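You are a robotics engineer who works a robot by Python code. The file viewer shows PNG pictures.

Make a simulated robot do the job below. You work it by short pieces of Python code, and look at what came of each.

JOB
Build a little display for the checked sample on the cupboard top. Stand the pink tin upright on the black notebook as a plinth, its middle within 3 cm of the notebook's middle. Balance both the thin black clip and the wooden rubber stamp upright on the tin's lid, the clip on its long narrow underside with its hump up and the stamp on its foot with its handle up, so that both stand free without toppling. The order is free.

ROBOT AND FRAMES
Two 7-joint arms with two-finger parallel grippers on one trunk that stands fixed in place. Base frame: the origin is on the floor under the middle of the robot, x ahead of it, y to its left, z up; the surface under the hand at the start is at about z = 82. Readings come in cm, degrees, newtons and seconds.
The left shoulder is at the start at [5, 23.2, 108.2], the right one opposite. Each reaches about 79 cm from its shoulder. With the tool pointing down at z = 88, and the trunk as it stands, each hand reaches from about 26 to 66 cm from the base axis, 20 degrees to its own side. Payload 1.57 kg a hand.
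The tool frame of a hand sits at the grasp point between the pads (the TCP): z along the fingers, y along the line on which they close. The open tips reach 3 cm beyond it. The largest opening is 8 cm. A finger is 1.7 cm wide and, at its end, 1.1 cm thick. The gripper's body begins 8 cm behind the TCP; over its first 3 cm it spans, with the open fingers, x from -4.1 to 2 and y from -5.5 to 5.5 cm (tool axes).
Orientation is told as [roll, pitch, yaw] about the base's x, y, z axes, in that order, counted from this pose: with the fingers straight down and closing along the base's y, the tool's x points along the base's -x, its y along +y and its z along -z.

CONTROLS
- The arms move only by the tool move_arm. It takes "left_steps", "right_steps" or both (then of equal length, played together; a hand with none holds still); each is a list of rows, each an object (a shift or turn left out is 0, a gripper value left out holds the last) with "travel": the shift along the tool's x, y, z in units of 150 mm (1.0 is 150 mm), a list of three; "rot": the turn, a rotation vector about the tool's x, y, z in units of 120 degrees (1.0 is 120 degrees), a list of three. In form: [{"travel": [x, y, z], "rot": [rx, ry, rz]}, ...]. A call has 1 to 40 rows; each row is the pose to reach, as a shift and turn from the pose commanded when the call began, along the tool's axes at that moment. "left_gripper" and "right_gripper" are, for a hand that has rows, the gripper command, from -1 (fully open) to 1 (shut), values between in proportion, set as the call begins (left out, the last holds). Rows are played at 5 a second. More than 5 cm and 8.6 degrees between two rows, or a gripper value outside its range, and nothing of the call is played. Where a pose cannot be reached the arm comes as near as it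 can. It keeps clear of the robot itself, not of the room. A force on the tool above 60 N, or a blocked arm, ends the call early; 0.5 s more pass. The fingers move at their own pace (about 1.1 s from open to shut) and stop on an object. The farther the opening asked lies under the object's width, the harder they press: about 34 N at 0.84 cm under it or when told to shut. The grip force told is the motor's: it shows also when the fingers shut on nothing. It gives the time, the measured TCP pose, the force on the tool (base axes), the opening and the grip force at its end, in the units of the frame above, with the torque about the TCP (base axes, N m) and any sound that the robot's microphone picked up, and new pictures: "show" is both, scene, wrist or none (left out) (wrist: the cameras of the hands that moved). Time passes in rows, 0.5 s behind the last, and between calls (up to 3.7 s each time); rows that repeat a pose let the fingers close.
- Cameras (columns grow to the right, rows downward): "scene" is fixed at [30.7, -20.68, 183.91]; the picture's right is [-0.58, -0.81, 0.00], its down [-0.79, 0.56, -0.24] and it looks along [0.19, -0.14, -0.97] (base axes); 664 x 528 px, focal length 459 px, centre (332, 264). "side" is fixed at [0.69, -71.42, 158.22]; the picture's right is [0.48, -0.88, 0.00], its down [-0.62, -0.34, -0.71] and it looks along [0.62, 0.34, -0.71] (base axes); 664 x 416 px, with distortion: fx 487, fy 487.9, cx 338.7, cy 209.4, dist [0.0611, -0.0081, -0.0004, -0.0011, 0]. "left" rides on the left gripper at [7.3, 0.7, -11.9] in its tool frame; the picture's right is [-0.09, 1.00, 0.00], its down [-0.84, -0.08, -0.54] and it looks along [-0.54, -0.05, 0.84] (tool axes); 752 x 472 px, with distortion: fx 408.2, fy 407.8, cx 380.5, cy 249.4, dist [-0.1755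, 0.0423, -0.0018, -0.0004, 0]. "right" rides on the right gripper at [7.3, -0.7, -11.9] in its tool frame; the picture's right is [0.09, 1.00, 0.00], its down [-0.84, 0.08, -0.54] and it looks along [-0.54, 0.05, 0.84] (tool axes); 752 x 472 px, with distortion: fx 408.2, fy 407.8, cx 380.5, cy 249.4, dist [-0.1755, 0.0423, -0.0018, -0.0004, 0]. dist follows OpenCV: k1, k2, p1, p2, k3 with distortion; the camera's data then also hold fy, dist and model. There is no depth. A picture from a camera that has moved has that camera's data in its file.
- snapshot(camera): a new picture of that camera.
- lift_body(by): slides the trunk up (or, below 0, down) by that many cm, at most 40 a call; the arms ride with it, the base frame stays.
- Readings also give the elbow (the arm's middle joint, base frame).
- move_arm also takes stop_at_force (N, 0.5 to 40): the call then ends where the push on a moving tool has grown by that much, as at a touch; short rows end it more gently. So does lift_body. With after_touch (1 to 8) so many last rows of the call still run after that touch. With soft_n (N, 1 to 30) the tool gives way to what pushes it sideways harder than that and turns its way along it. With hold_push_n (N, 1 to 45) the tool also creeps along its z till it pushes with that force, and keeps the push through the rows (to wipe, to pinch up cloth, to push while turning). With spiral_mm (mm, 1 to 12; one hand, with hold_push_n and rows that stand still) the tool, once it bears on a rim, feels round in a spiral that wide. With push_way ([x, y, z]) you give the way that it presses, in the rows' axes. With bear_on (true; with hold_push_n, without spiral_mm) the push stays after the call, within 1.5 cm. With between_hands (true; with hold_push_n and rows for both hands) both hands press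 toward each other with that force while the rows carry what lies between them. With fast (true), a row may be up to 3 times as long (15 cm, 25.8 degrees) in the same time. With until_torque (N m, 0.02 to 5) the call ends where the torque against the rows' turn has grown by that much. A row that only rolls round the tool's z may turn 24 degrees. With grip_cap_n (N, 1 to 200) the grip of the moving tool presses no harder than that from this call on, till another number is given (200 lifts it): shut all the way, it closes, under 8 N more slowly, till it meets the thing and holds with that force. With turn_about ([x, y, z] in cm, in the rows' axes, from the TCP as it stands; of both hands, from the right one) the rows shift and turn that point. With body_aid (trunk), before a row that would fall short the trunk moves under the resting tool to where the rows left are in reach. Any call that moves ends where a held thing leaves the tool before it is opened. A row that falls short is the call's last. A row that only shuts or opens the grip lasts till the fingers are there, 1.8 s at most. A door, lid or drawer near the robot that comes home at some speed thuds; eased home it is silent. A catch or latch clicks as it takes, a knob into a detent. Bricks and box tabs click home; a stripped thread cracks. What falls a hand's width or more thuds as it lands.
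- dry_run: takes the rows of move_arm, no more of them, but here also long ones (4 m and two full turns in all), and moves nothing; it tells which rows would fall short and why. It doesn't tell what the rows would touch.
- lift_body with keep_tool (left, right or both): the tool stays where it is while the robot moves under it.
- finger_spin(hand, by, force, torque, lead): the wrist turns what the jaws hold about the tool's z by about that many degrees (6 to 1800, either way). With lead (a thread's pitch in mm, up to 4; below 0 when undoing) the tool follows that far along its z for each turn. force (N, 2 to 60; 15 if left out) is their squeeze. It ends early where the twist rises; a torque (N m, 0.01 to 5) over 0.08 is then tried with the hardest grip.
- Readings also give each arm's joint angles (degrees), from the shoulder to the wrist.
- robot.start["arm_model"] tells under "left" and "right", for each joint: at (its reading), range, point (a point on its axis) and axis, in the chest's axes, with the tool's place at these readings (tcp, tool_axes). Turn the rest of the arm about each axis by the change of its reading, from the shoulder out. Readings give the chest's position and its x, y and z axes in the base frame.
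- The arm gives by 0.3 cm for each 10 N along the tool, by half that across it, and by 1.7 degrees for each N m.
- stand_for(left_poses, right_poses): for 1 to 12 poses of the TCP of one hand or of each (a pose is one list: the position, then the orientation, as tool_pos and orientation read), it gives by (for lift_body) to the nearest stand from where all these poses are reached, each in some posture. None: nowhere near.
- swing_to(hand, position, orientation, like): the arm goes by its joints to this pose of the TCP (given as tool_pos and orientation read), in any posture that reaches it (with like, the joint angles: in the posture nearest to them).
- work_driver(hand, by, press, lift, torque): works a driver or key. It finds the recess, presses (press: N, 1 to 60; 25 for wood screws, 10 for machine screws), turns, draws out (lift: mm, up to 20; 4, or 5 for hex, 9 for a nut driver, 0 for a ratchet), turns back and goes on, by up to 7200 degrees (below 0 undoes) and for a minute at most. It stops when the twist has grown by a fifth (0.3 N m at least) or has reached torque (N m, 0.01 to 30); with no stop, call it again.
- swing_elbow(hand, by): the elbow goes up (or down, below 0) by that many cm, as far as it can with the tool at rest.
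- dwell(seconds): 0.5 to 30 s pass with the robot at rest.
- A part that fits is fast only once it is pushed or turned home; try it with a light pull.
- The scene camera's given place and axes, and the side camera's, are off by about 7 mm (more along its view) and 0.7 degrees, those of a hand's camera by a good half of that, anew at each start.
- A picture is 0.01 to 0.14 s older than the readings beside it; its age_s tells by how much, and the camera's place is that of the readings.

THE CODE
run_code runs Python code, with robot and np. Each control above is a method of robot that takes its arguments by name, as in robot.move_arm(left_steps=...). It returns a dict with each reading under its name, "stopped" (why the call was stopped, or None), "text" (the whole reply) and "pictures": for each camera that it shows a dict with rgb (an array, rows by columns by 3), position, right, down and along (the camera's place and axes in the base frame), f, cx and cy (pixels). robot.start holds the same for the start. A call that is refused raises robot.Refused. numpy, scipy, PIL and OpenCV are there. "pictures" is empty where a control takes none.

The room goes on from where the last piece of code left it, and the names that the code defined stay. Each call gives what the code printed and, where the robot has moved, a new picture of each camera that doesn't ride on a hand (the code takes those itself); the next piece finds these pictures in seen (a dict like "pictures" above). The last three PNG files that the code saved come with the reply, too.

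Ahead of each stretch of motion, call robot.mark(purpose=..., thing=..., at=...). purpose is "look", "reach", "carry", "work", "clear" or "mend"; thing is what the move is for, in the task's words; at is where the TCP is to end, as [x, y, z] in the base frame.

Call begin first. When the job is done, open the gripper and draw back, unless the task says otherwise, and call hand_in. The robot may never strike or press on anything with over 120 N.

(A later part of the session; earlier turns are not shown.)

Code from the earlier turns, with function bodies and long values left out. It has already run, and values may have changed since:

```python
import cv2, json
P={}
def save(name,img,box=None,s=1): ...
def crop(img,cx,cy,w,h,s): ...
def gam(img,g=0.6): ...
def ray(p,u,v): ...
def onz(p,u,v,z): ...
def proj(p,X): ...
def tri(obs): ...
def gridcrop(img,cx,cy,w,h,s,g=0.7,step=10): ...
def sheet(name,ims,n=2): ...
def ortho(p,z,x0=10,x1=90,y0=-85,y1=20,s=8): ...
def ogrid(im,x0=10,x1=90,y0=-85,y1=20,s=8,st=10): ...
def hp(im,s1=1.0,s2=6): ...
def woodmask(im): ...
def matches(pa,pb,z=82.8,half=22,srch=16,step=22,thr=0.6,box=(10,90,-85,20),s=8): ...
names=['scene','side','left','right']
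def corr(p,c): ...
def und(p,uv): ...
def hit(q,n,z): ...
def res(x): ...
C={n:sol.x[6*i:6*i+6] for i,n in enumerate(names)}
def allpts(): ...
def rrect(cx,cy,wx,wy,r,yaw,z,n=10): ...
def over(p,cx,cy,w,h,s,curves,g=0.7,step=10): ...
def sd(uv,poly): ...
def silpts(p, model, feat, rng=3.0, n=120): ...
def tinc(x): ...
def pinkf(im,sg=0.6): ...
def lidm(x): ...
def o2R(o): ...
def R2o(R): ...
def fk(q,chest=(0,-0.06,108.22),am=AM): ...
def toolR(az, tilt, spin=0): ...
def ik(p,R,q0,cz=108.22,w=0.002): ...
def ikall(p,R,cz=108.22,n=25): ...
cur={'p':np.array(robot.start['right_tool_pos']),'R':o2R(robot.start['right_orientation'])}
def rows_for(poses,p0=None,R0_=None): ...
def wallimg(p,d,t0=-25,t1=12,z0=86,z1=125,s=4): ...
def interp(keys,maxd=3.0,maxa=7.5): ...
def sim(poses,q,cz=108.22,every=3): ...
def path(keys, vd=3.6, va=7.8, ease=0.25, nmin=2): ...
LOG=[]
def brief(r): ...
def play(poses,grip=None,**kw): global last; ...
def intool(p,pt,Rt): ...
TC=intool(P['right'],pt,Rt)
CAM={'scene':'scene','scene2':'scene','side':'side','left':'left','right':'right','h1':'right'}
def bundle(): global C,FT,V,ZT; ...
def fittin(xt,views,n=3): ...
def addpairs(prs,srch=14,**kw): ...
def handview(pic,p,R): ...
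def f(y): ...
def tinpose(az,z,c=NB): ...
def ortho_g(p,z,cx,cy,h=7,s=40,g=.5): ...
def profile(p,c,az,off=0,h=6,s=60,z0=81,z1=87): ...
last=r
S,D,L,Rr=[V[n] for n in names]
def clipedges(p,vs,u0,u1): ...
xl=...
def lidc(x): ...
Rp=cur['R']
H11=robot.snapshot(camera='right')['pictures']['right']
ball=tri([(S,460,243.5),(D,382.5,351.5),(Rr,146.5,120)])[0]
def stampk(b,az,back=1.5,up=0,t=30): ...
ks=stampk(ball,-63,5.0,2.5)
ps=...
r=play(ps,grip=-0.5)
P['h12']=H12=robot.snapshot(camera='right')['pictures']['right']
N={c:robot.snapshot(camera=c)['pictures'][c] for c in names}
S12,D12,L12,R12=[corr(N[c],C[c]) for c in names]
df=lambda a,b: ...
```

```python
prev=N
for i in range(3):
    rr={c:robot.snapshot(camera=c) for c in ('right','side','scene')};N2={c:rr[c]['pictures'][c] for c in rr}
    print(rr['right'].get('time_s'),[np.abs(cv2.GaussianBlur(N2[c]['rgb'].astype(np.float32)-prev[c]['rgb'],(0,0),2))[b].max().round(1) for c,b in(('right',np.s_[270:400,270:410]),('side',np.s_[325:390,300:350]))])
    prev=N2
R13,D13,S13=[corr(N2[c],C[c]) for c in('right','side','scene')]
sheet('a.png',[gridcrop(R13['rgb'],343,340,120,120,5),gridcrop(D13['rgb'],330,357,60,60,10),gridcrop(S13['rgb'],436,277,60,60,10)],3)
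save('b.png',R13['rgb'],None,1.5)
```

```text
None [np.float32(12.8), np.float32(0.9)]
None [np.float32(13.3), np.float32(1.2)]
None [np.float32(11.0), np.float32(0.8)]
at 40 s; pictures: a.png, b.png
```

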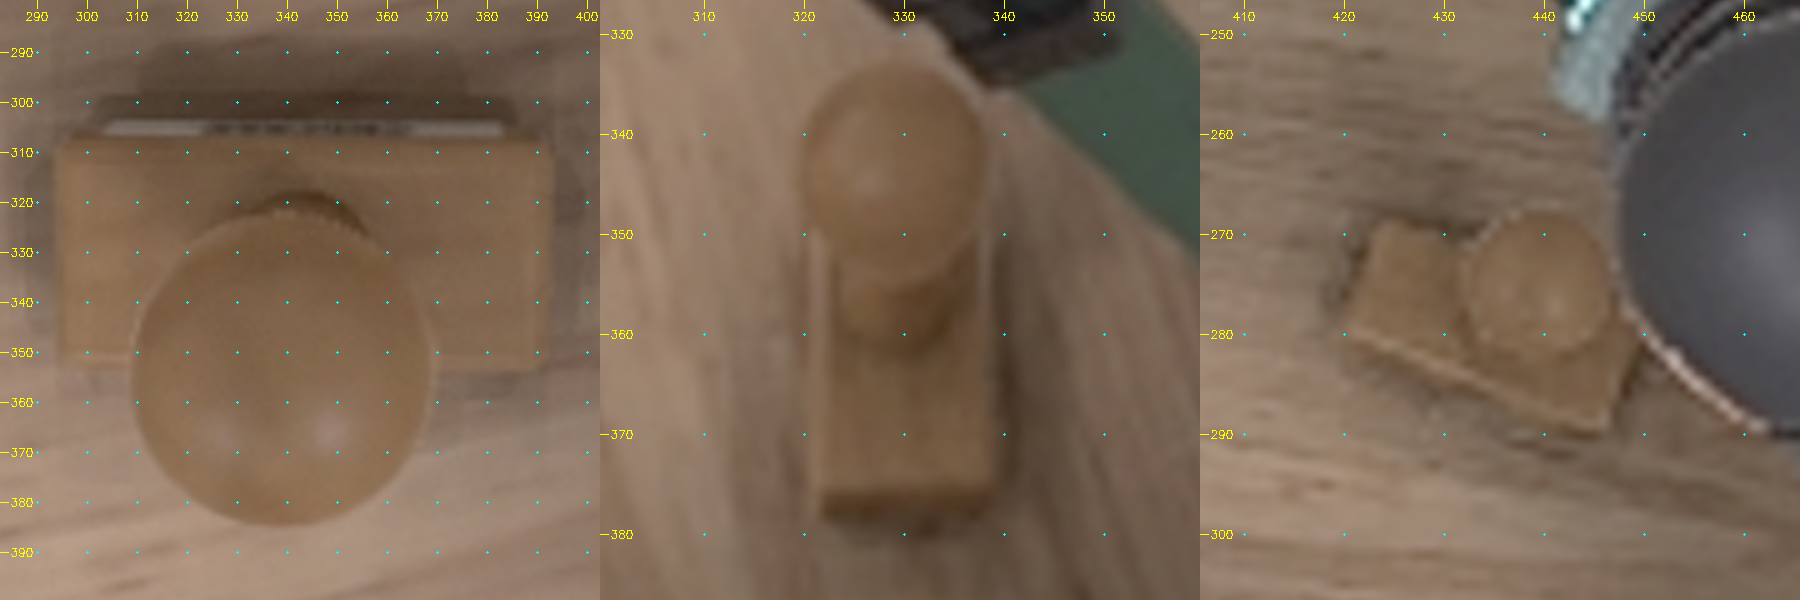

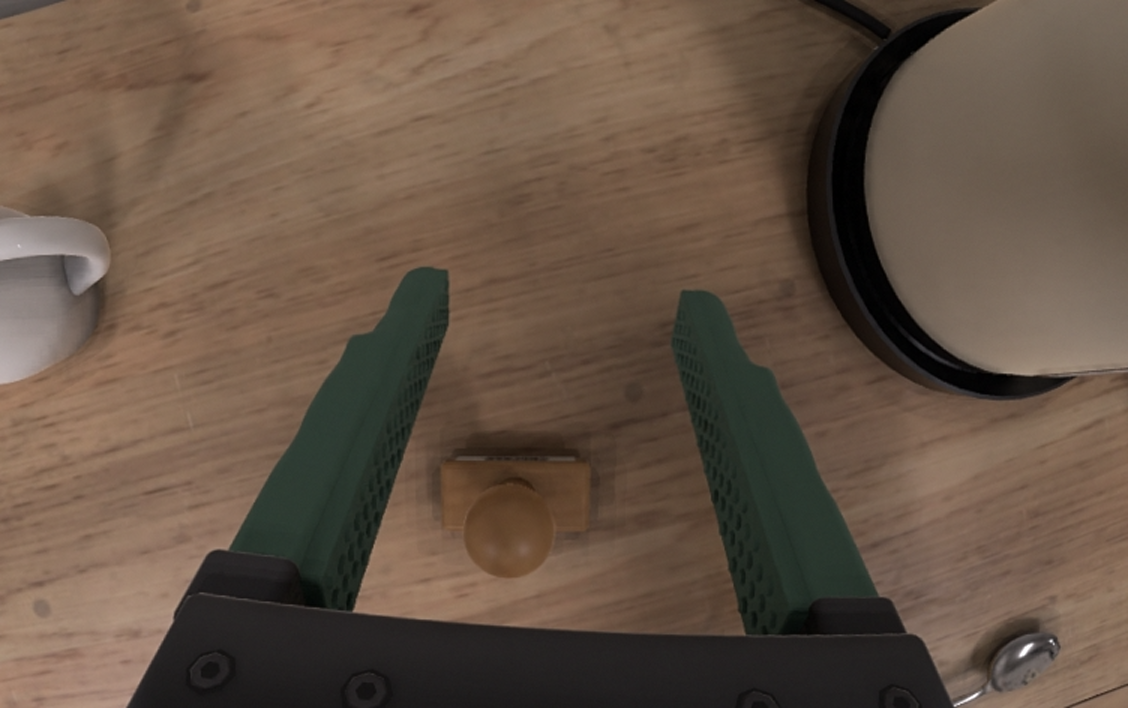

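```python
hv=handview(N2['right'],np.array(last['right_tool_pos']),o2R(last['right_orientation']));print(R13['position'],hv['position'])
b1=tri([(S13,439.2,275),(D13,328.8,343.3),(R13,338.8,353)]);print('ball',b1,tri([(S13,439.2,275),(D13,328.8,343.3)]))
for v in(R13,hv):
    print(onz(v,338.8,353,87.9).round(2),'dia',np.linalg.norm(onz(v,309,353,87.9)-onz(v,368.7,353,87.9)).round(2))
    cs=np.array([onz(v,u,w,83.4) for u,w in[(294,307),(393.3,308),(391.5,353.5),(294.5,353)]]);e1=(cs[0]-cs[1]+cs[3]-cs[2])/2
    print(cs.mean(0).round(2),np.linalg.norm(e1).round(2),np.linalg.norm(cs[0]-cs[3]).round(2),np.degrees(np.arctan2(e1[1],e1[0])).round(1))
```

```text
[ 37.1615583  -57.66892228 108.34858791] [ 37.05768765 -57.56258291 108.26603526]
ball (array([ 34.91, -51.54,  87.95]), [0.04, 0.04, 0.06]) (array([ 34.94, -51.52,  87.94]), [0.03, 0.03])
[ 34.86 -51.57  87.9 ] dia 3.07
[ 34.84 -51.61  83.4 ] 6.12 2.95 30.8
[ 34.78 -51.51  87.9 ] dia 3.06
[ 34.77 -51.54  83.4 ] 6.1 2.94 31.1
at 40 s; pictures: none, as the robot has not moved
```

```python
ball=np.array([34.88,-51.55,88.0]);ks2=stampk(ball,-59)
robot.mark(purpose='reach',thing='wooden rubber stamp',at=[float(a) for a in ks2[:3]])
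ps=path([ks,[34.65,-51.4,93.0,-59.3,30,180],ks2],vd=2.2)
print(robot.dry_run(right_steps=rows_for(ps))['text'])
r=play(ps,grip=-0.3)
H14=robot.snapshot(camera='right')['pictures']['right'];h14=corr(H14,C['right']);save('a.png',gam(H14['rgb'],.8),None,2)
print(proj(corr(TC,C['right']),[[0,0,1.5]]))
```

```text
every row is in reach
{'stopped': None, 'time_s': 42.0, 'left_tool_pos': [40.81, -4.08, 117.19], 'right_tool_pos': [34.62, -50.9, 89.24], 'right_orientation': [-0.1, 30.2, 120.9], 'right_force': [-0.3, 0.1, -0.3], 'right_ft_torque': [0.01, -0.01, 0.01], 'right_width': 5.41, 'right_grasp_force': 0.0, 'right_joint angles': [76.2, 98.6, -79.8, 124.8, -120.6, 84.3, 88.1], 'right_elbow': [2.57, -52.34, 109.37], 'chest position': [-0.06, 0.03, 108.47]}
err [ 0.13  0.01 -0.06] [-0.13 -0.18 -0.05]
[[374.50991728 220.70011324]]
at 42 s; pictures: scene, side, a.png
```

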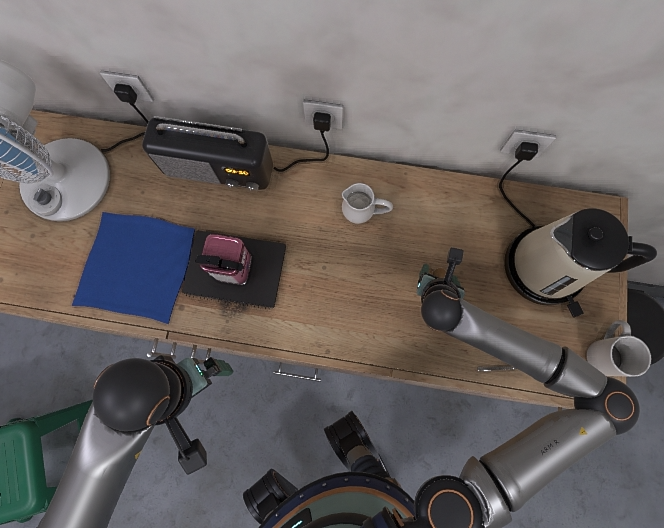

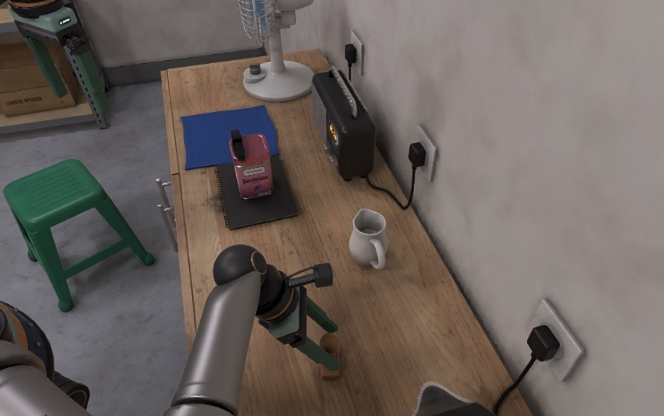

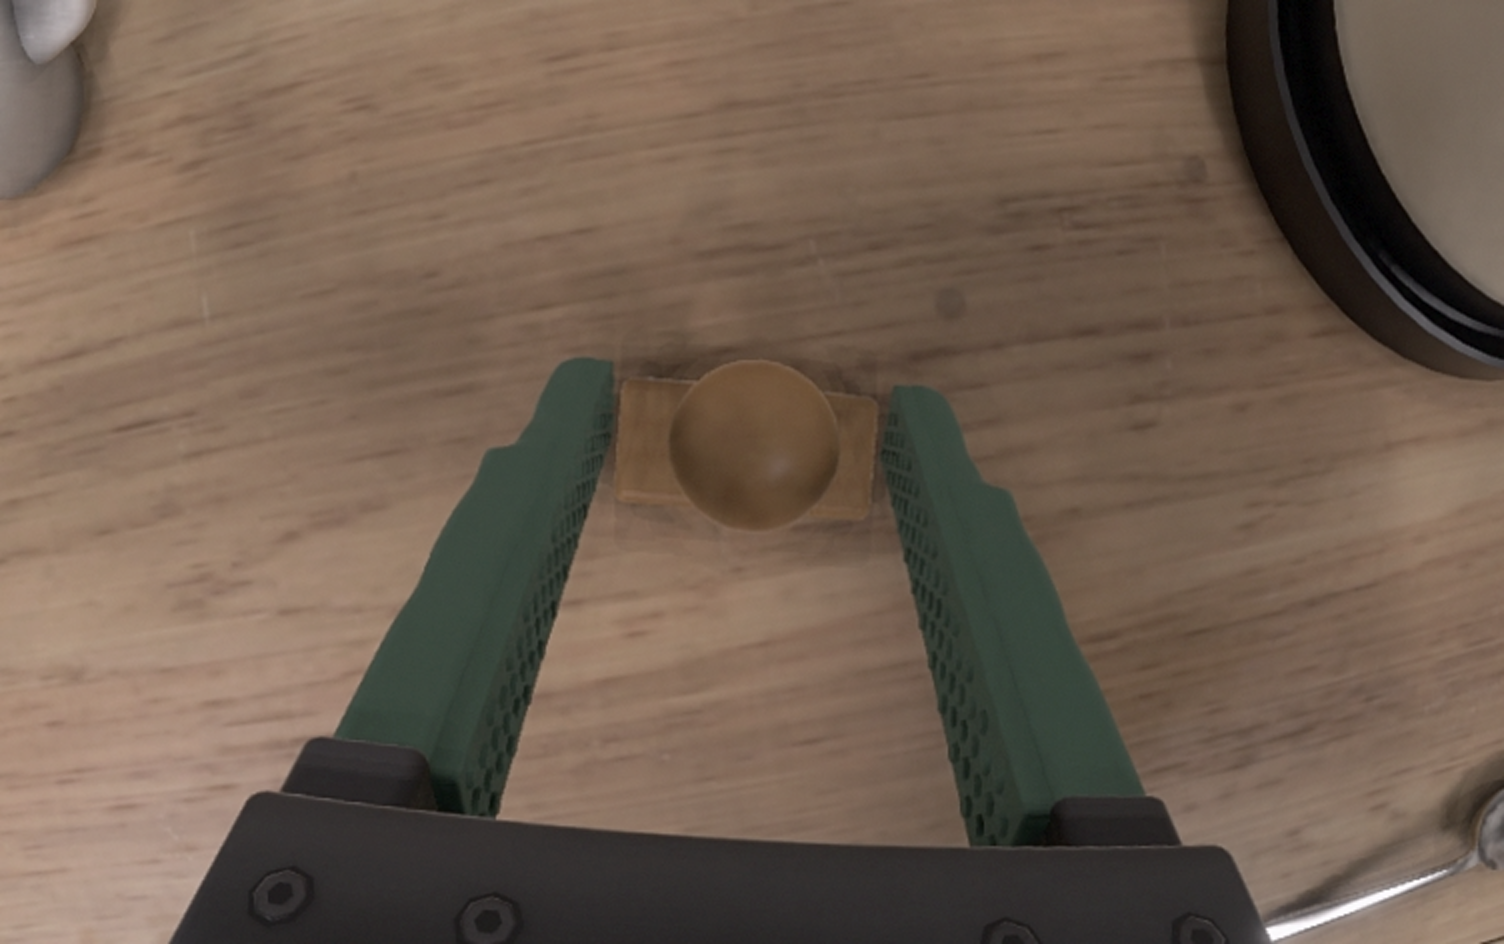

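```python
H=robot.snapshot(camera='right')['pictures']['right']
sh=cv2.phaseCorrelate(hp(H14['rgb'])[170:280,305:445].astype(np.float64),hp(H['rgb'])[170:280,305:445].astype(np.float64));print(sh)
assert np.hypot(*sh[0])<2
r=play([(cur['p'],cur['R'])],grip=1,grip_cap_n=16)
H15=robot.snapshot(camera='right')['pictures']['right'];save('a.png',gam(H15['rgb'],.8),(230,130,530,330),4)
bp=np.array([64.45,-17.28,100.75]);kh=stampk(bp,-45,up=3.2)
ps=path([ks2,[34.9,-50.3,94,-58.5,30,180],[42,-41.5,104,-55,30,180],[55,-27,108,-49,30,180],[62.9,-17.8,107.2,-45.3,30,180],kh],vd=3.2)
print(np.round(kh,2),len(ps),robot.dry_run(right_steps=rows_for(ps))['text'])
q=sim(ps,np.array(r['right_joint angles']),108.5)
```

```text
((0.06072398955684832, -0.002426216510343693), 1.0015082230116794)
{'stopped': None, 'time_s': 43.8, 'left_tool_pos': [40.82, -4.07, 117.19], 'right_tool_pos': [34.47, -50.85, 89.31], 'right_orientation': [0.2, 29.8, 121.0], 'right_force': [0.2, 0.1, 0.6], 'right_ft_torque': [-0.02, -0.02, 0.0], 'right_width': 3.0, 'right_grasp_force': 16.5, 'right_joint angles': [76.2, 98.4, -79.7, 124.4, -120.2, 84.4, 87.8], 'right_elbow': [2.62, -52.61, 109.36], 'chest position': [-0.06, 0.03, 108.47]}
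err [-0.02  0.06  0.01] [ 0.08  0.25 -0.1 ]
[ 63.92 -16.75 105.25 -45.    30.   180.  ] 20 every row is in reach
0 [ 35. -51.  91.] [  77.   99.  -78.  125. -119.   86.   87.] 0.0 el [  3. -53. 109.] wr [ 29. -42. 109.]
3 [ 36. -48.  98.] [  85.   91.  -69.  122. -112.  102.   83.] 0.0 el [  7. -53. 109.] wr [ 31. -39. 116.]
6 [ 41. -43. 103.] [  94.   73.  -67.  115. -110.  115.   86.] 0.01 el [ 15. -51. 110.] wr [ 35. -34. 122.]
9 [ 47. -36. 106.] [ 105.   57.  -78.  103. -108.  115.   90.] 0.0 el [ 22. -47. 114.] wr [ 40. -28. 124.]
12 [ 53. -29. 108.] [ 106.   40.  -80.   87. -110.  113.   88.] 0.0 el [ 28. -41. 115.] wr [ 46. -21. 126.]
15 [ 59. -23. 108.] [ 106.   23.  -82.   67. -113.  108.   83.] 0.01 el [ 32. -33. 117.] wr [ 52. -15. 126.]
18 [ 64. -17. 106.] [ 105.    7.  -84.   44. -116.  100.   76.] 0.01 el [ 33. -25. 116.] wr [ 56. -10. 124.]
19 [ 64. -17. 105.] [ 104.    6.  -84.   43. -116.  100.   76.] 0.0 el [ 34. -25. 116.] wr [ 56.  -9. 123.]
at 44 s; pictures: scene, side, a.png
```

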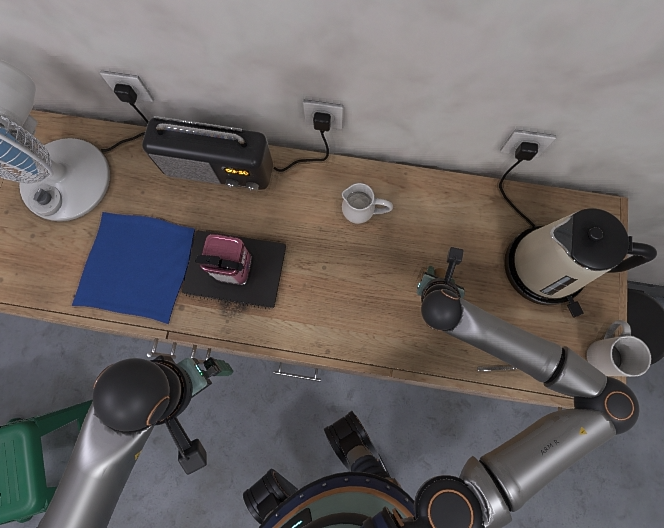

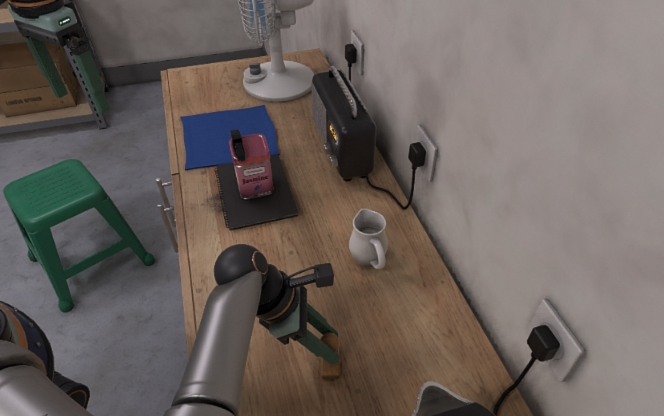

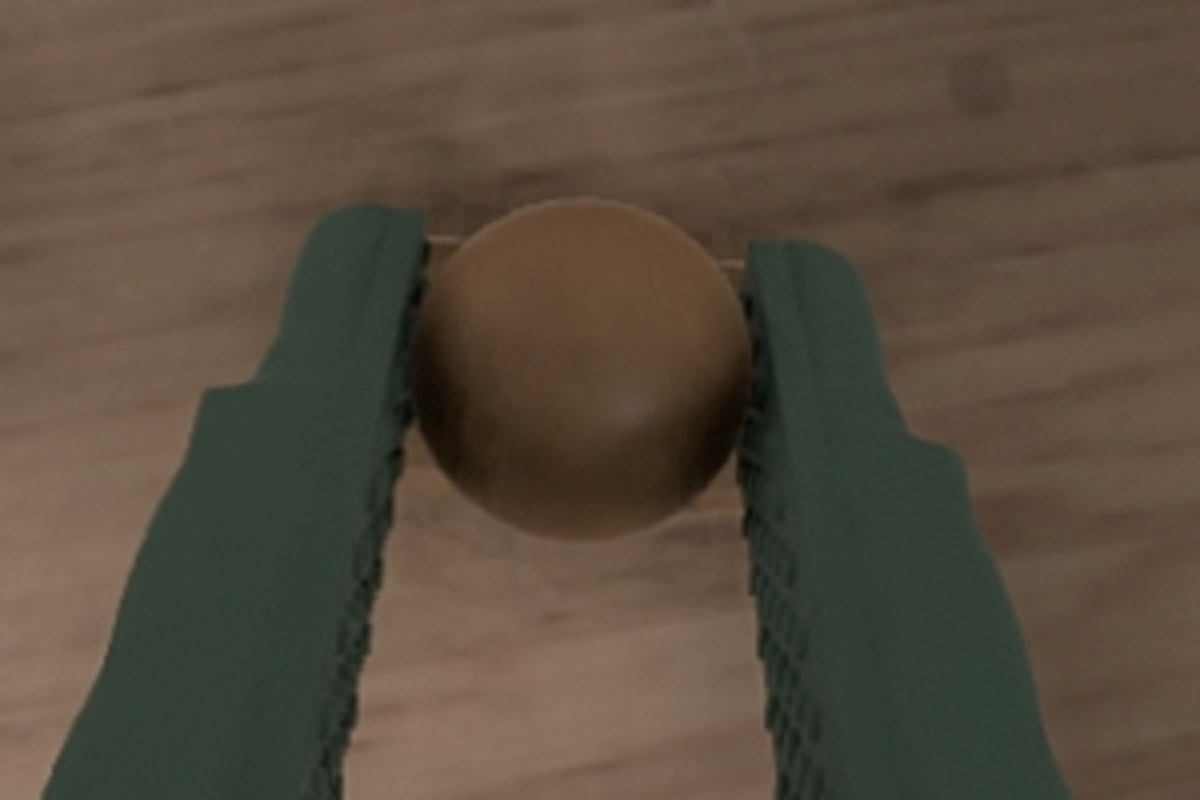

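```python
ps=path([ks2,[34.9,-50.3,93.5,-57.5,30,180],[43,-41,101.5,-49,30,180],[55,-27.5,106.3,-45,30,180],[62.7,-18.1,106.4,-45,30,180],kh],vd=3.0)
t=robot.dry_run(right_steps=rows_for(ps))['text'];print(len(ps),t);assert 'every row' in t
robot.mark(purpose='carry',thing='wooden rubber stamp',at=[float(a) for a in stampk(bp,-45)[:3]])
r=play(ps)
N={c:robot.snapshot(camera=c)['pictures'][c] for c in names}
S16,D16,L16,R16=[corr(N[c],C[c]) for c in names]
sheet('a.png',[over(R16,375,230,260,260,4,lidc(xl)[:2],step=20)],1)
sheet('b.png',[over(S16,226,250,80,80,7,lidc(xl)[:1]),over(D16,250,140,80,80,7,lidc(xl)[:1]),over(L16,295,330,140,140,4,lidc(xl)[:1],step=20)],3)
```

```text
20 every row is in reach
{'stopped': None, 'time_s': 48.3, 'left_tool_pos': [40.81, -4.08, 117.19], 'right_tool_pos': [63.84, -16.76, 105.14], 'right_orientation': [-0.3, 30.0, 134.7], 'right_force': [0.8, 0.9, -1.1], 'right_ft_torque': [-0.02, -0.01, -0.01], 'right_width': 2.99, 'right_grasp_force': 16.3, 'right_joint angles': [105.5, 7.3, -89.7, 44.5, -110.7, 97.2, 78.1], 'right_elbow': [33.76, -24.87, 116.43], 'chest position': [0.01, 0.07, 109.04]}
err [-0.08 -0.01 -0.11] [ 0.18 -0.18 -0.15]
at 48 s; pictures: scene, side, a.png, b.png
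```

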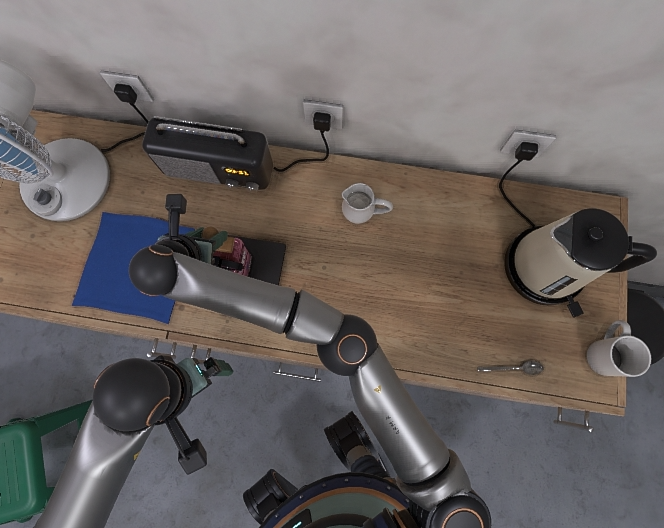

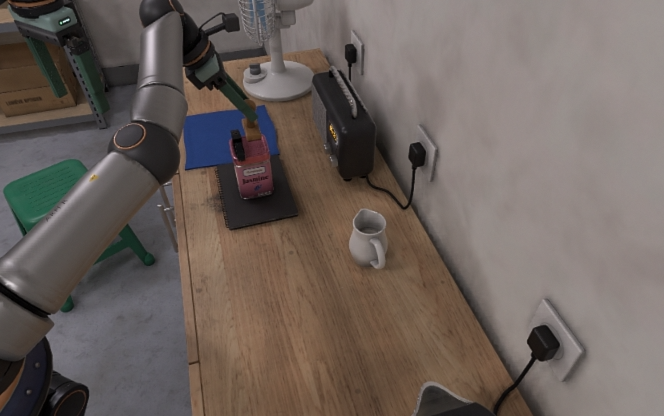

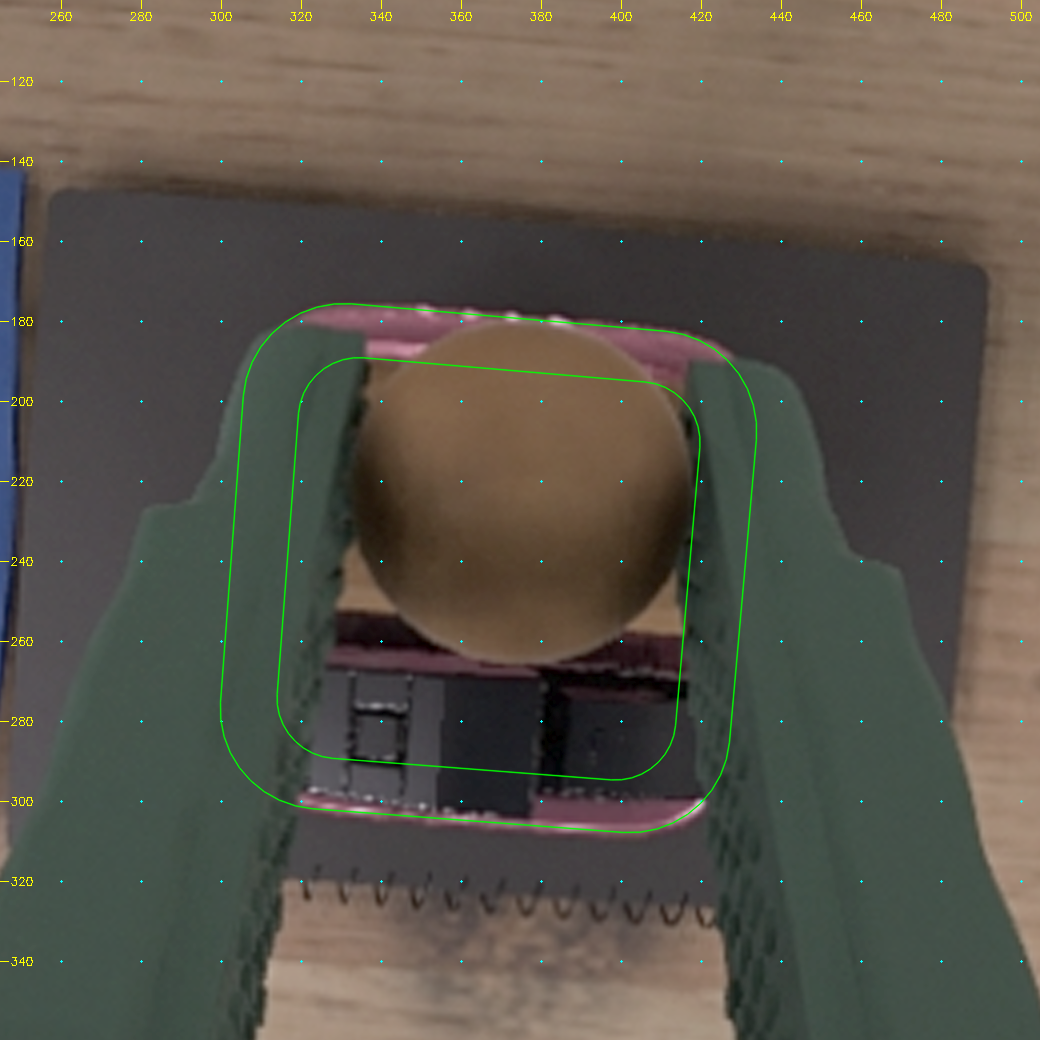

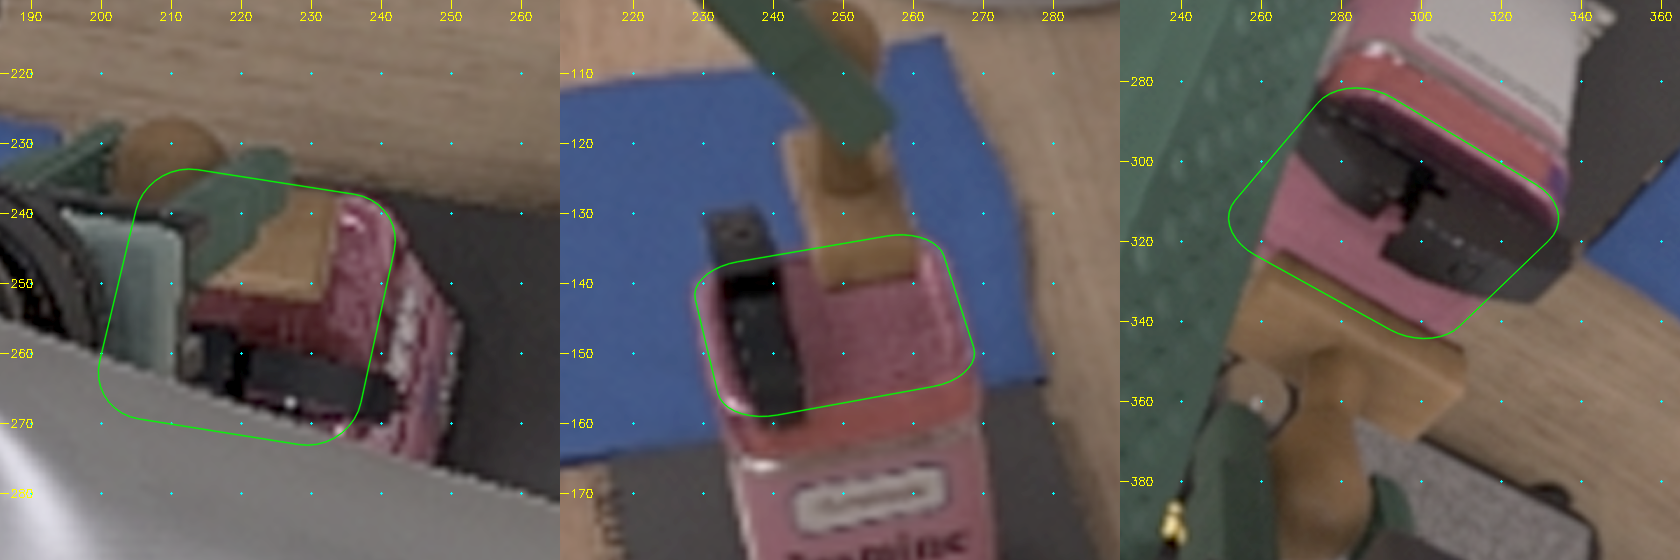

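```python
a_=np.array([.7071,.7071,0]);b_=np.array([.7071,-.7071,0]);lc=np.array([xl[0],xl[1],0])
def lidxy(X): return np.round([(X-lc)@a_,(X-lc)@b_],2)
for nm,u,v,z in[('stamp front',330,252.3,99.3),('stamp front',414,258.3,99.3),('stamp rear',339,189.7,99.3),('ball',375.5,222.3,103.9),('clip rear',335,267.5,97.2),('clip rear',378,270,97.4),('clip front',335,299,97.2),('clip front',377,304,97.4),('lid rear',360,178,94.65),('lid front',380,307,94.65)]:
    print(nm,lidxy(onz(R16,u,v,z)))
print(tri([(S16,231.5,252),(D16,247.5,139.5)]),lidxy(tri([(S16,231.5,252),(D16,247.5,139.5)])[0]))
print(tri([(S16,233.5,238.5),(D16,260.5,137.5)]),lidxy(tri([(S16,233.5,238.5),(D16,260.5,137.5)])[0]))
print('stamp corner left cam',lidxy(onz(L16,310.5,357.5,99.3)),lidxy(onz(L16,298.5,369,99.3)))
```

```text
stamp front [ 1.76 -0.48]
stamp front [-2.3  -0.43]
stamp rear [1.58 2.55]
ball [-0.17  1.06]
clip rear [ 1.59 -1.4 ]
clip rear [-0.69 -1.33]
clip front [ 1.47 -3.1 ]
clip front [-0.79 -3.15]
lid rear [0.71 3.76]
lid front [-1.13 -3.83]
(array([ 61.38, -18.45,  98.52]), [0.06, 0.06]) [-3.1  -0.26]
(array([ 63.47, -20.19,  98.31]), [0.02, 0.02]) [-2.85  2.45]
stamp corner left cam [ 3.13 -0.14] [3.18 2.32]
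at 48 s; pictures: none, as the robot has not moved
```

```python
Rs=cur['R'];x_,y_=kh[0]+.05,kh[1]+.05
zs=[104.8,104.3,103.8,103.3,102.9,102.6,102.42,102.3,102.2,102.1,102.0,101.9,101.8,101.7,101.6,101.5]
r=play([(np.array([x_,y_,z]),Rs) for z in zs],stop_at_force=2.5)
N={c:robot.snapshot(camera=c)['pictures'][c] for c in names}
S17,D17,L17,R17=[corr(N[c],C[c]) for c in names]
sheet('a.png',[over(R17,375,230,260,260,4,lidc(xl)[:2],step=20)],1)
sheet('b.png',[over(S17,226,250,80,80,7,[]),over(D17,250,140,80,80,7,[]),over(L17,295,330,140,140,4,[],step=20)],3)
```

```text
{'stopped': "stopped in row 12 (right hand): the force on the tool changed by as much as was asked; the commanded pose now lies on the row's line, as far along as the tool got", 'time_s': 51.2, 'left_tool_pos': [40.81, -4.07, 117.19], 'right_tool_pos': [63.97, -16.69, 102.12], 'right_orientation': [0.0, 30.1, 135.0], 'right_force': [0.7, -0.5, 1.5], 'right_ft_torque': [-0.01, 0.02, -0.06], 'right_width': 2.99, 'right_grasp_force': 17.4, 'right_joint angles': [102.6, 8.8, -90.7, 48.1, -111.6, 95.5, 81.0], 'right_elbow': [33.79, -25.59, 115.36], 'chest position': [0.01, 0.08, 109.04]}
time_s: 51.2
left_tool_pos: [40.81, -4.07, 117.19]
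left_orientation: [0.0, 0.1, 0.1]
left_force: [0.0, -0.9, -0.3]
left_ft_torque: [-0.03, -0.02, -0.04]
left_width: 8.02
left_grasp_force: 0.1
left_joint angles: [124.3, -5.0, -80.5, 52.7, -64.4, 114.2, -113.6]
left_elbow: [28.82, 18.97, 125.76]
right_tool_pos: [63.97, -16.69, 102.12]
right_orientation: [0.0, 30.1, 135.0]
right_force: [0.7, -0.5, 1.5]
right_ft_torque: [-0.01, 0.02, -0.06]
right_width: 2.99
right_grasp_force: 17.4
right_joint angles: [102.6, 8.8, -90.7, 48.1, -111.6, 95.5, 81.0]
right_elbow: [33.79, -25.59, 115.36]
right joints allow a turn about the tool's z of: [90.0, -250.0]
trunk travel left (down, up): [-25.8, 18.4]
chest position: [0.01, 0.08, 109.04]
chest axes: [[1.0, 0.0, 0.0], [0.0, 1.0, 0.0], [0.0, 0.0, 1.0]]
stopped in row 12 (right hand): the force on the tool changed by as much as was asked; the commanded pose now lies on the row's line, as far along as the tool got
err [0.   0.01 0.62] [-0.07 -0.07 -0.  ]
at 51 s; pictures: scene, side, a.png, b.png
```

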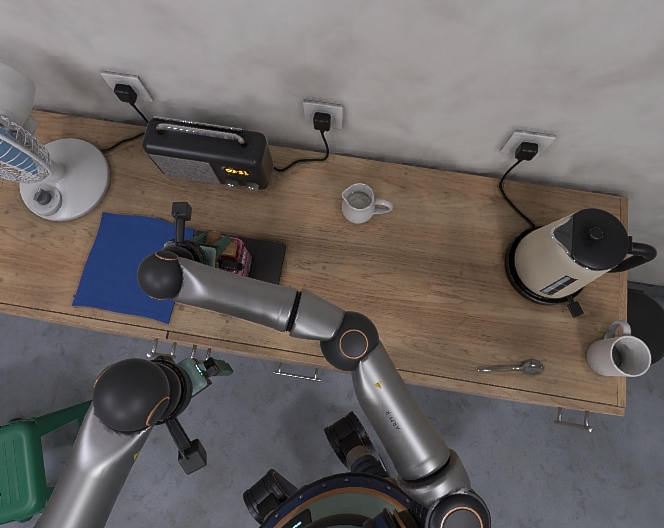

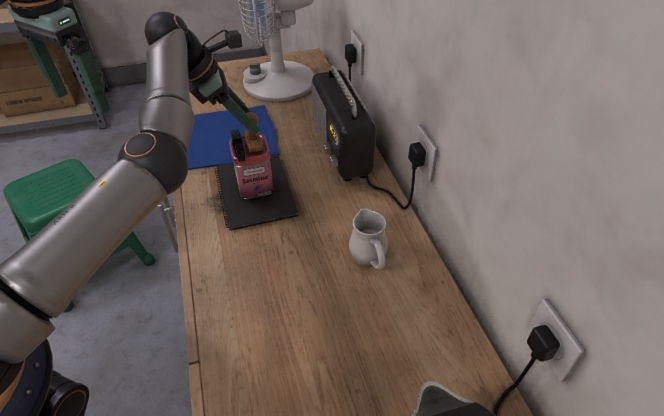

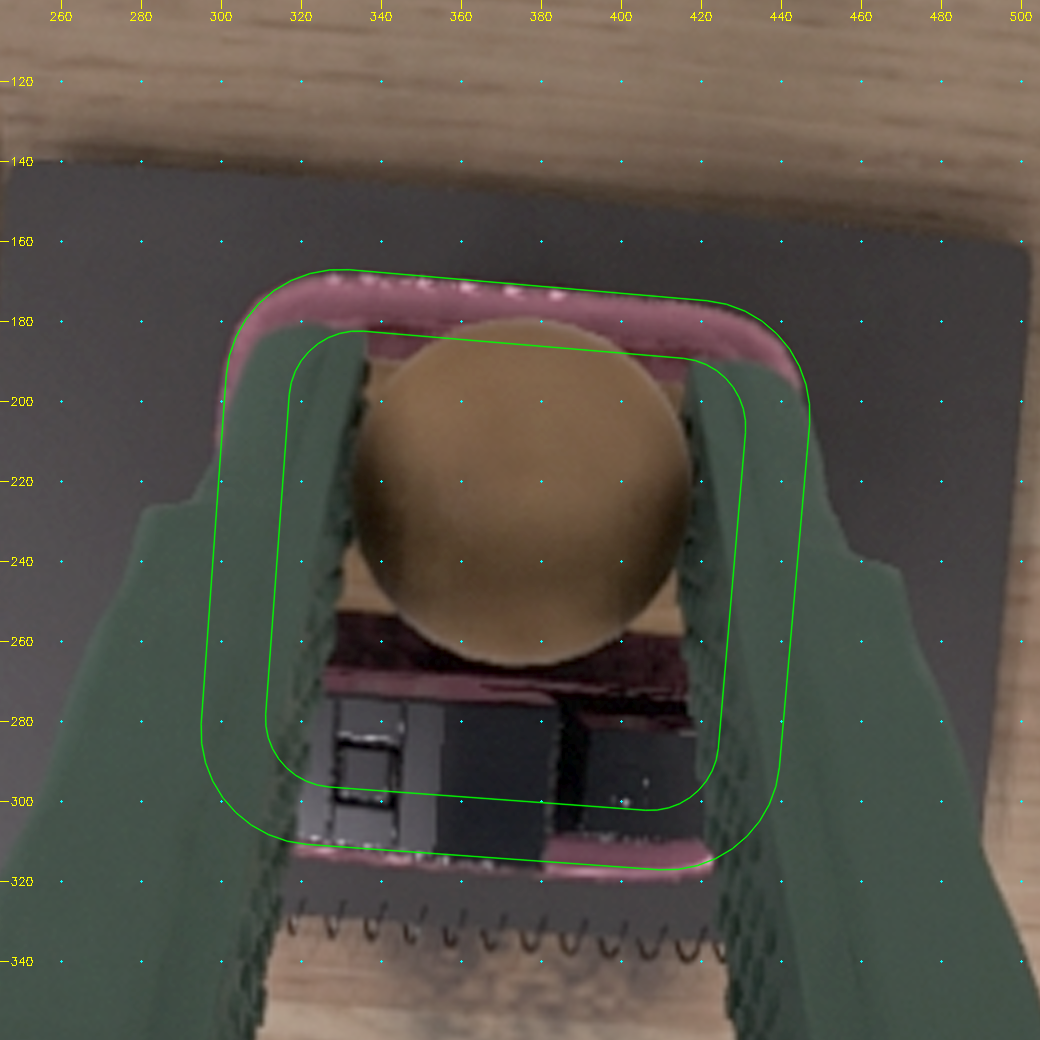

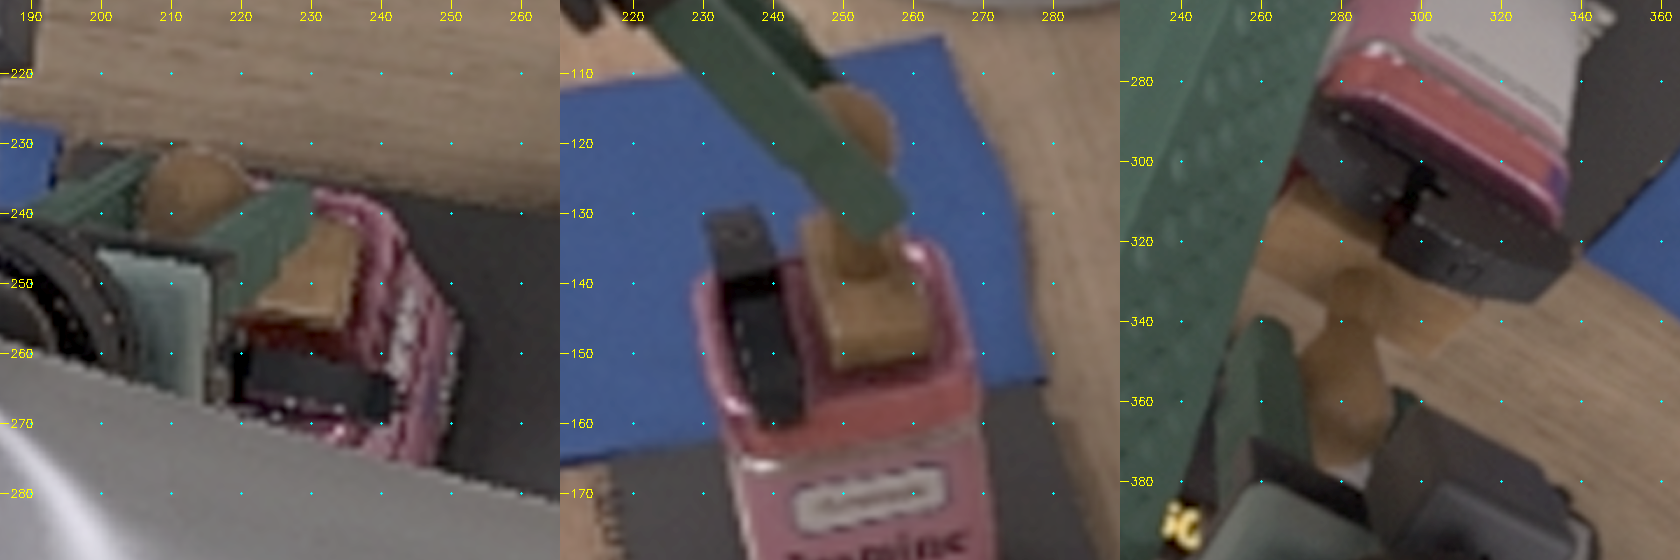

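```python
cur['p']=np.array([x_,y_,102.15]);cur['R']=Rs
robot.mark(purpose='clear',thing='wooden rubber stamp',at=[50,-27,112])
r=play([(cur['p'],cur['R'])],grip=-0.6)
H18=robot.snapshot(camera='right')['pictures']['right'];R18=corr(H18,C['right'])
sheet('a.png',[over(R18,375,230,260,260,4,[],step=20)],1)
ps=path([[*cur['p'],-45,30,180],[62.7,-15.45,106.2,-45,30,180],[58.5,-17,110.5,-38,31,180],[50,-27,112,-10,35,180]],vd=3.0)
print([np.round(p,1) for p,_ in ps],robot.dry_run(right_steps=rows_for(ps))['text'])
q=sim(ps,np.array(r['right_joint angles']),109,every=1)
```

```text
{'stopped': None, 'time_s': 51.9, 'left_tool_pos': [40.82, -4.07, 117.19], 'right_tool_pos': [63.97, -16.68, 102.11], 'right_orientation': [0.0, 30.1, 135.0], 'right_force': [0.3, 0.0, 0.1], 'right_ft_torque': [0.04, 0.01, 0.03], 'right_width': 6.4, 'right_grasp_force': 0.2, 'right_joint angles': [102.6, 8.8, -90.7, 48.1, -111.6, 95.5, 81.0], 'right_elbow': [33.79, -25.59, 115.36], 'chest position': [0.01, 0.08, 109.04]}
err [ 0.    0.02 -0.04] [-0.07 -0.07 -0.  ]
[array([ 63.8, -16.3, 103.1]), array([ 63.2, -15.6, 105. ]), array([ 62. , -15.6, 107.3]), array([ 60.3, -16.1, 109.3]), array([ 58.3, -17.1, 110.6]), array([ 56.2, -18.7, 111.2]), array([ 54.4, -20.6, 111.6]), array([ 52.7, -22.6, 111.8]), array([ 51.3, -24.8, 112. ]), array([ 50.4, -26.3, 112. ]), array([ 50., -27., 112.])] every row is in reach
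0 [ 64. -16. 103.] [ 104.    8.  -90.   47. -111.   96.   80.] 0.0 el [ 34. -25. 116.] wr [ 56.  -9. 121.]
1 [ 63. -16. 105.] [ 106.    7.  -90.   46. -110.   98.   80.] 0.0 el [ 33. -25. 117.] wr [ 56.  -8. 123.]
2 [ 62. -16. 107.] [ 108.    8.  -89.   49. -109.  101.   80.] 0.0 el [ 33. -25. 118.] wr [ 55.  -8. 126.]
3 [ 60. -16. 109.] [ 110.   13.  -87.   57. -108.  103.   81.] 0.01 el [ 32. -28. 119.] wr [ 52.  -9. 127.]
4 [ 58. -17. 111.] [ 111.   18.  -86.   68. -107.  105.   80.] 0.01 el [ 32. -31. 120.] wr [ 50. -11. 129.]
5 [ 56. -19. 111.] [ 112.   25.  -85.   78. -106.  105.   79.] 0.01 el [ 30. -34. 120.] wr [ 47. -13. 129.]
6 [ 54. -21. 112.] [ 113.   32.  -83.   87. -105.  104.   76.] 0.0 el [ 29. -37. 119.] wr [ 44. -15. 129.]
7 [ 53. -23. 112.] [ 113.   39.  -82.   94. -103.  102.   71.] 0.0 el [ 27. -40. 119.] wr [ 42. -18. 129.]
8 [ 51. -25. 112.] [ 113.   46.  -80.  100. -102.  100.   65.] 0.0 el [ 25. -43. 118.] wr [ 40. -22. 129.]
9 [ 50. -26. 112.] [ 113.   51.  -79.  103. -101.   99.   60.] 0.0 el [ 24. -45. 117.] wr [ 39. -24. 129.]
10 [ 50. -27. 112.] [ 112.   53.  -78.  104. -100.   98.   58.] 0.0 el [ 23. -46. 117.] wr [ 38. -25. 129.]
at 52 s; pictures: scene, side, a.png
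```

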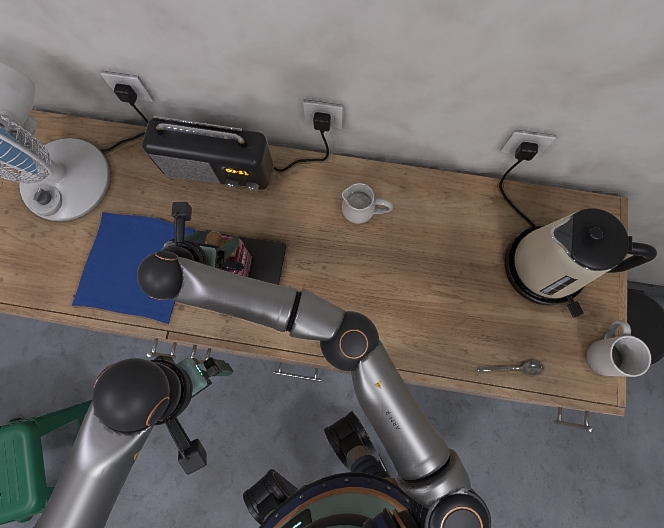

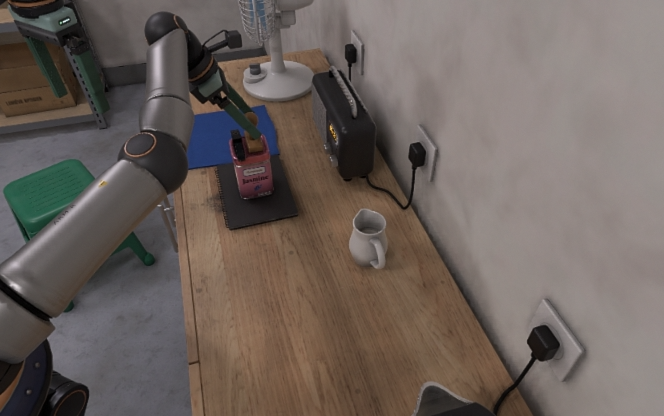

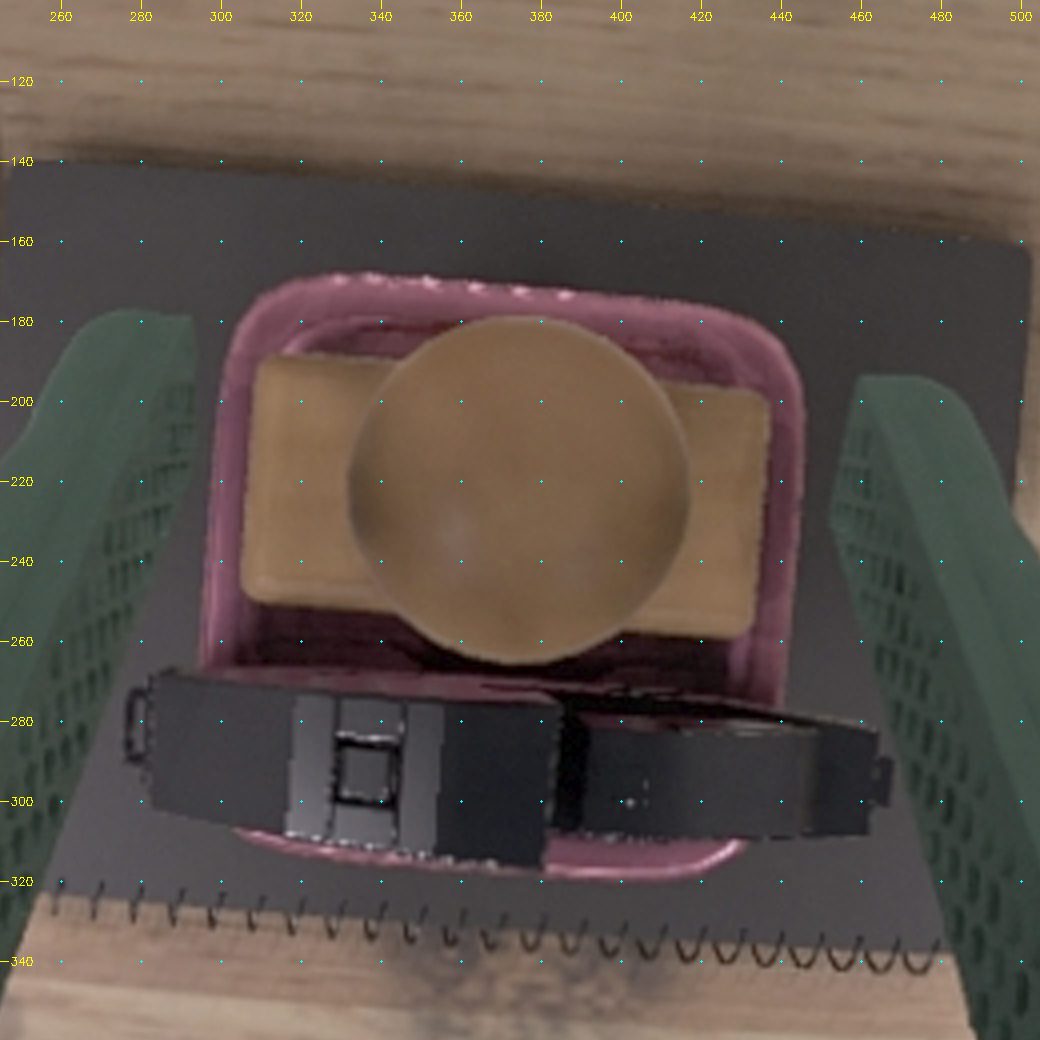

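```python
ps=path([[*cur['p'],-45,30,180],[63.4,-16.15,106.6,-45,30,180],[61.3,-20,109.5,-40,30,180],[52,-33,110,-20,30,180]],vd=3.0)
t=robot.dry_run(right_steps=rows_for(ps))['text'];print(t);assert 'every row' in t
q=sim(ps,np.array(last['right_joint angles']),109,every=1)
robot.mark(purpose='clear',thing='wooden rubber stamp',at=[52,-33,110])
r=play(ps,grip=-1)
```

```text
every row is in reach
0 [ 64. -16. 103.] [ 104.    8.  -90.   46. -111.   96.   80.] 0.0 el [ 34. -25. 116.] wr [ 57.  -9. 121.]
1 [ 64. -16. 105.] [ 106.    6.  -90.   44. -111.   98.   78.] 0.0 el [ 33. -25. 117.] wr [ 56.  -9. 124.]
2 [ 63. -17. 108.] [ 108.    8.  -89.   46. -110.  100.   77.] 0.0 el [ 33. -26. 118.] wr [ 55. -10. 126.]
3 [ 62. -19. 109.] [ 110.   15.  -88.   54. -109.  101.   75.] 0.01 el [ 32. -29. 119.] wr [ 54. -12. 128.]
4 [ 60. -22. 110.] [ 110.   22.  -87.   64. -108.  101.   74.] 0.01 el [ 31. -33. 119.] wr [ 52. -15. 128.]
5 [ 59. -24. 110.] [ 111.   29.  -86.   72. -107.  101.   72.] 0.01 el [ 30. -36. 118.] wr [ 50. -18. 128.]
6 [ 57. -26. 110.] [ 111.   36.  -85.   79. -106.  101.   69.] 0.0 el [ 28. -39. 118.] wr [ 48. -21. 128.]
7 [ 55. -29. 110.] [ 111.   42.  -84.   85. -104.  100.   66.] 0.0 el [ 26. -42. 117.] wr [ 46. -24. 128.]
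8 [ 54. -31. 110.] [ 111.   49.  -83.   90. -103.  100.   61.] 0.0 el [ 24. -44. 117.] wr [ 44. -27. 128.]
9 [ 53. -32. 110.] [ 111.   53.  -82.   93. -102.   99.   58.] 0.0 el [ 23. -45. 116.] wr [ 43. -29. 128.]
10 [ 52. -33. 110.] [ 112.   54.  -82.   95. -101.   99.   56.] 0.0 el [ 22. -46. 116.] wr [ 42. -29. 128.]
{'stopped': None, 'time_s': 54.5, 'left_tool_pos': [40.81, -4.08, 117.19], 'right_tool_pos': [51.9, -32.92, 109.88], 'right_orientation': [0.0, 30.3, 160.0], 'right_force': [0.5, -0.3, 0.0], 'right_ft_torque': [0.02, -0.01, -0.01], 'right_width': 8.0, 'right_grasp_force': 0.0, 'right_joint angles': [111.0, 54.6, -81.4, 95.1, -101.9, 98.9, 56.7], 'right_elbow': [22.14, -45.94, 115.77], 'chest position': [-0.0, 0.07, 109.04]}
err [-0.1   0.08 -0.12] [-0.1  -0.28 -0.  ]
at 54 s; pictures: scene, side
```

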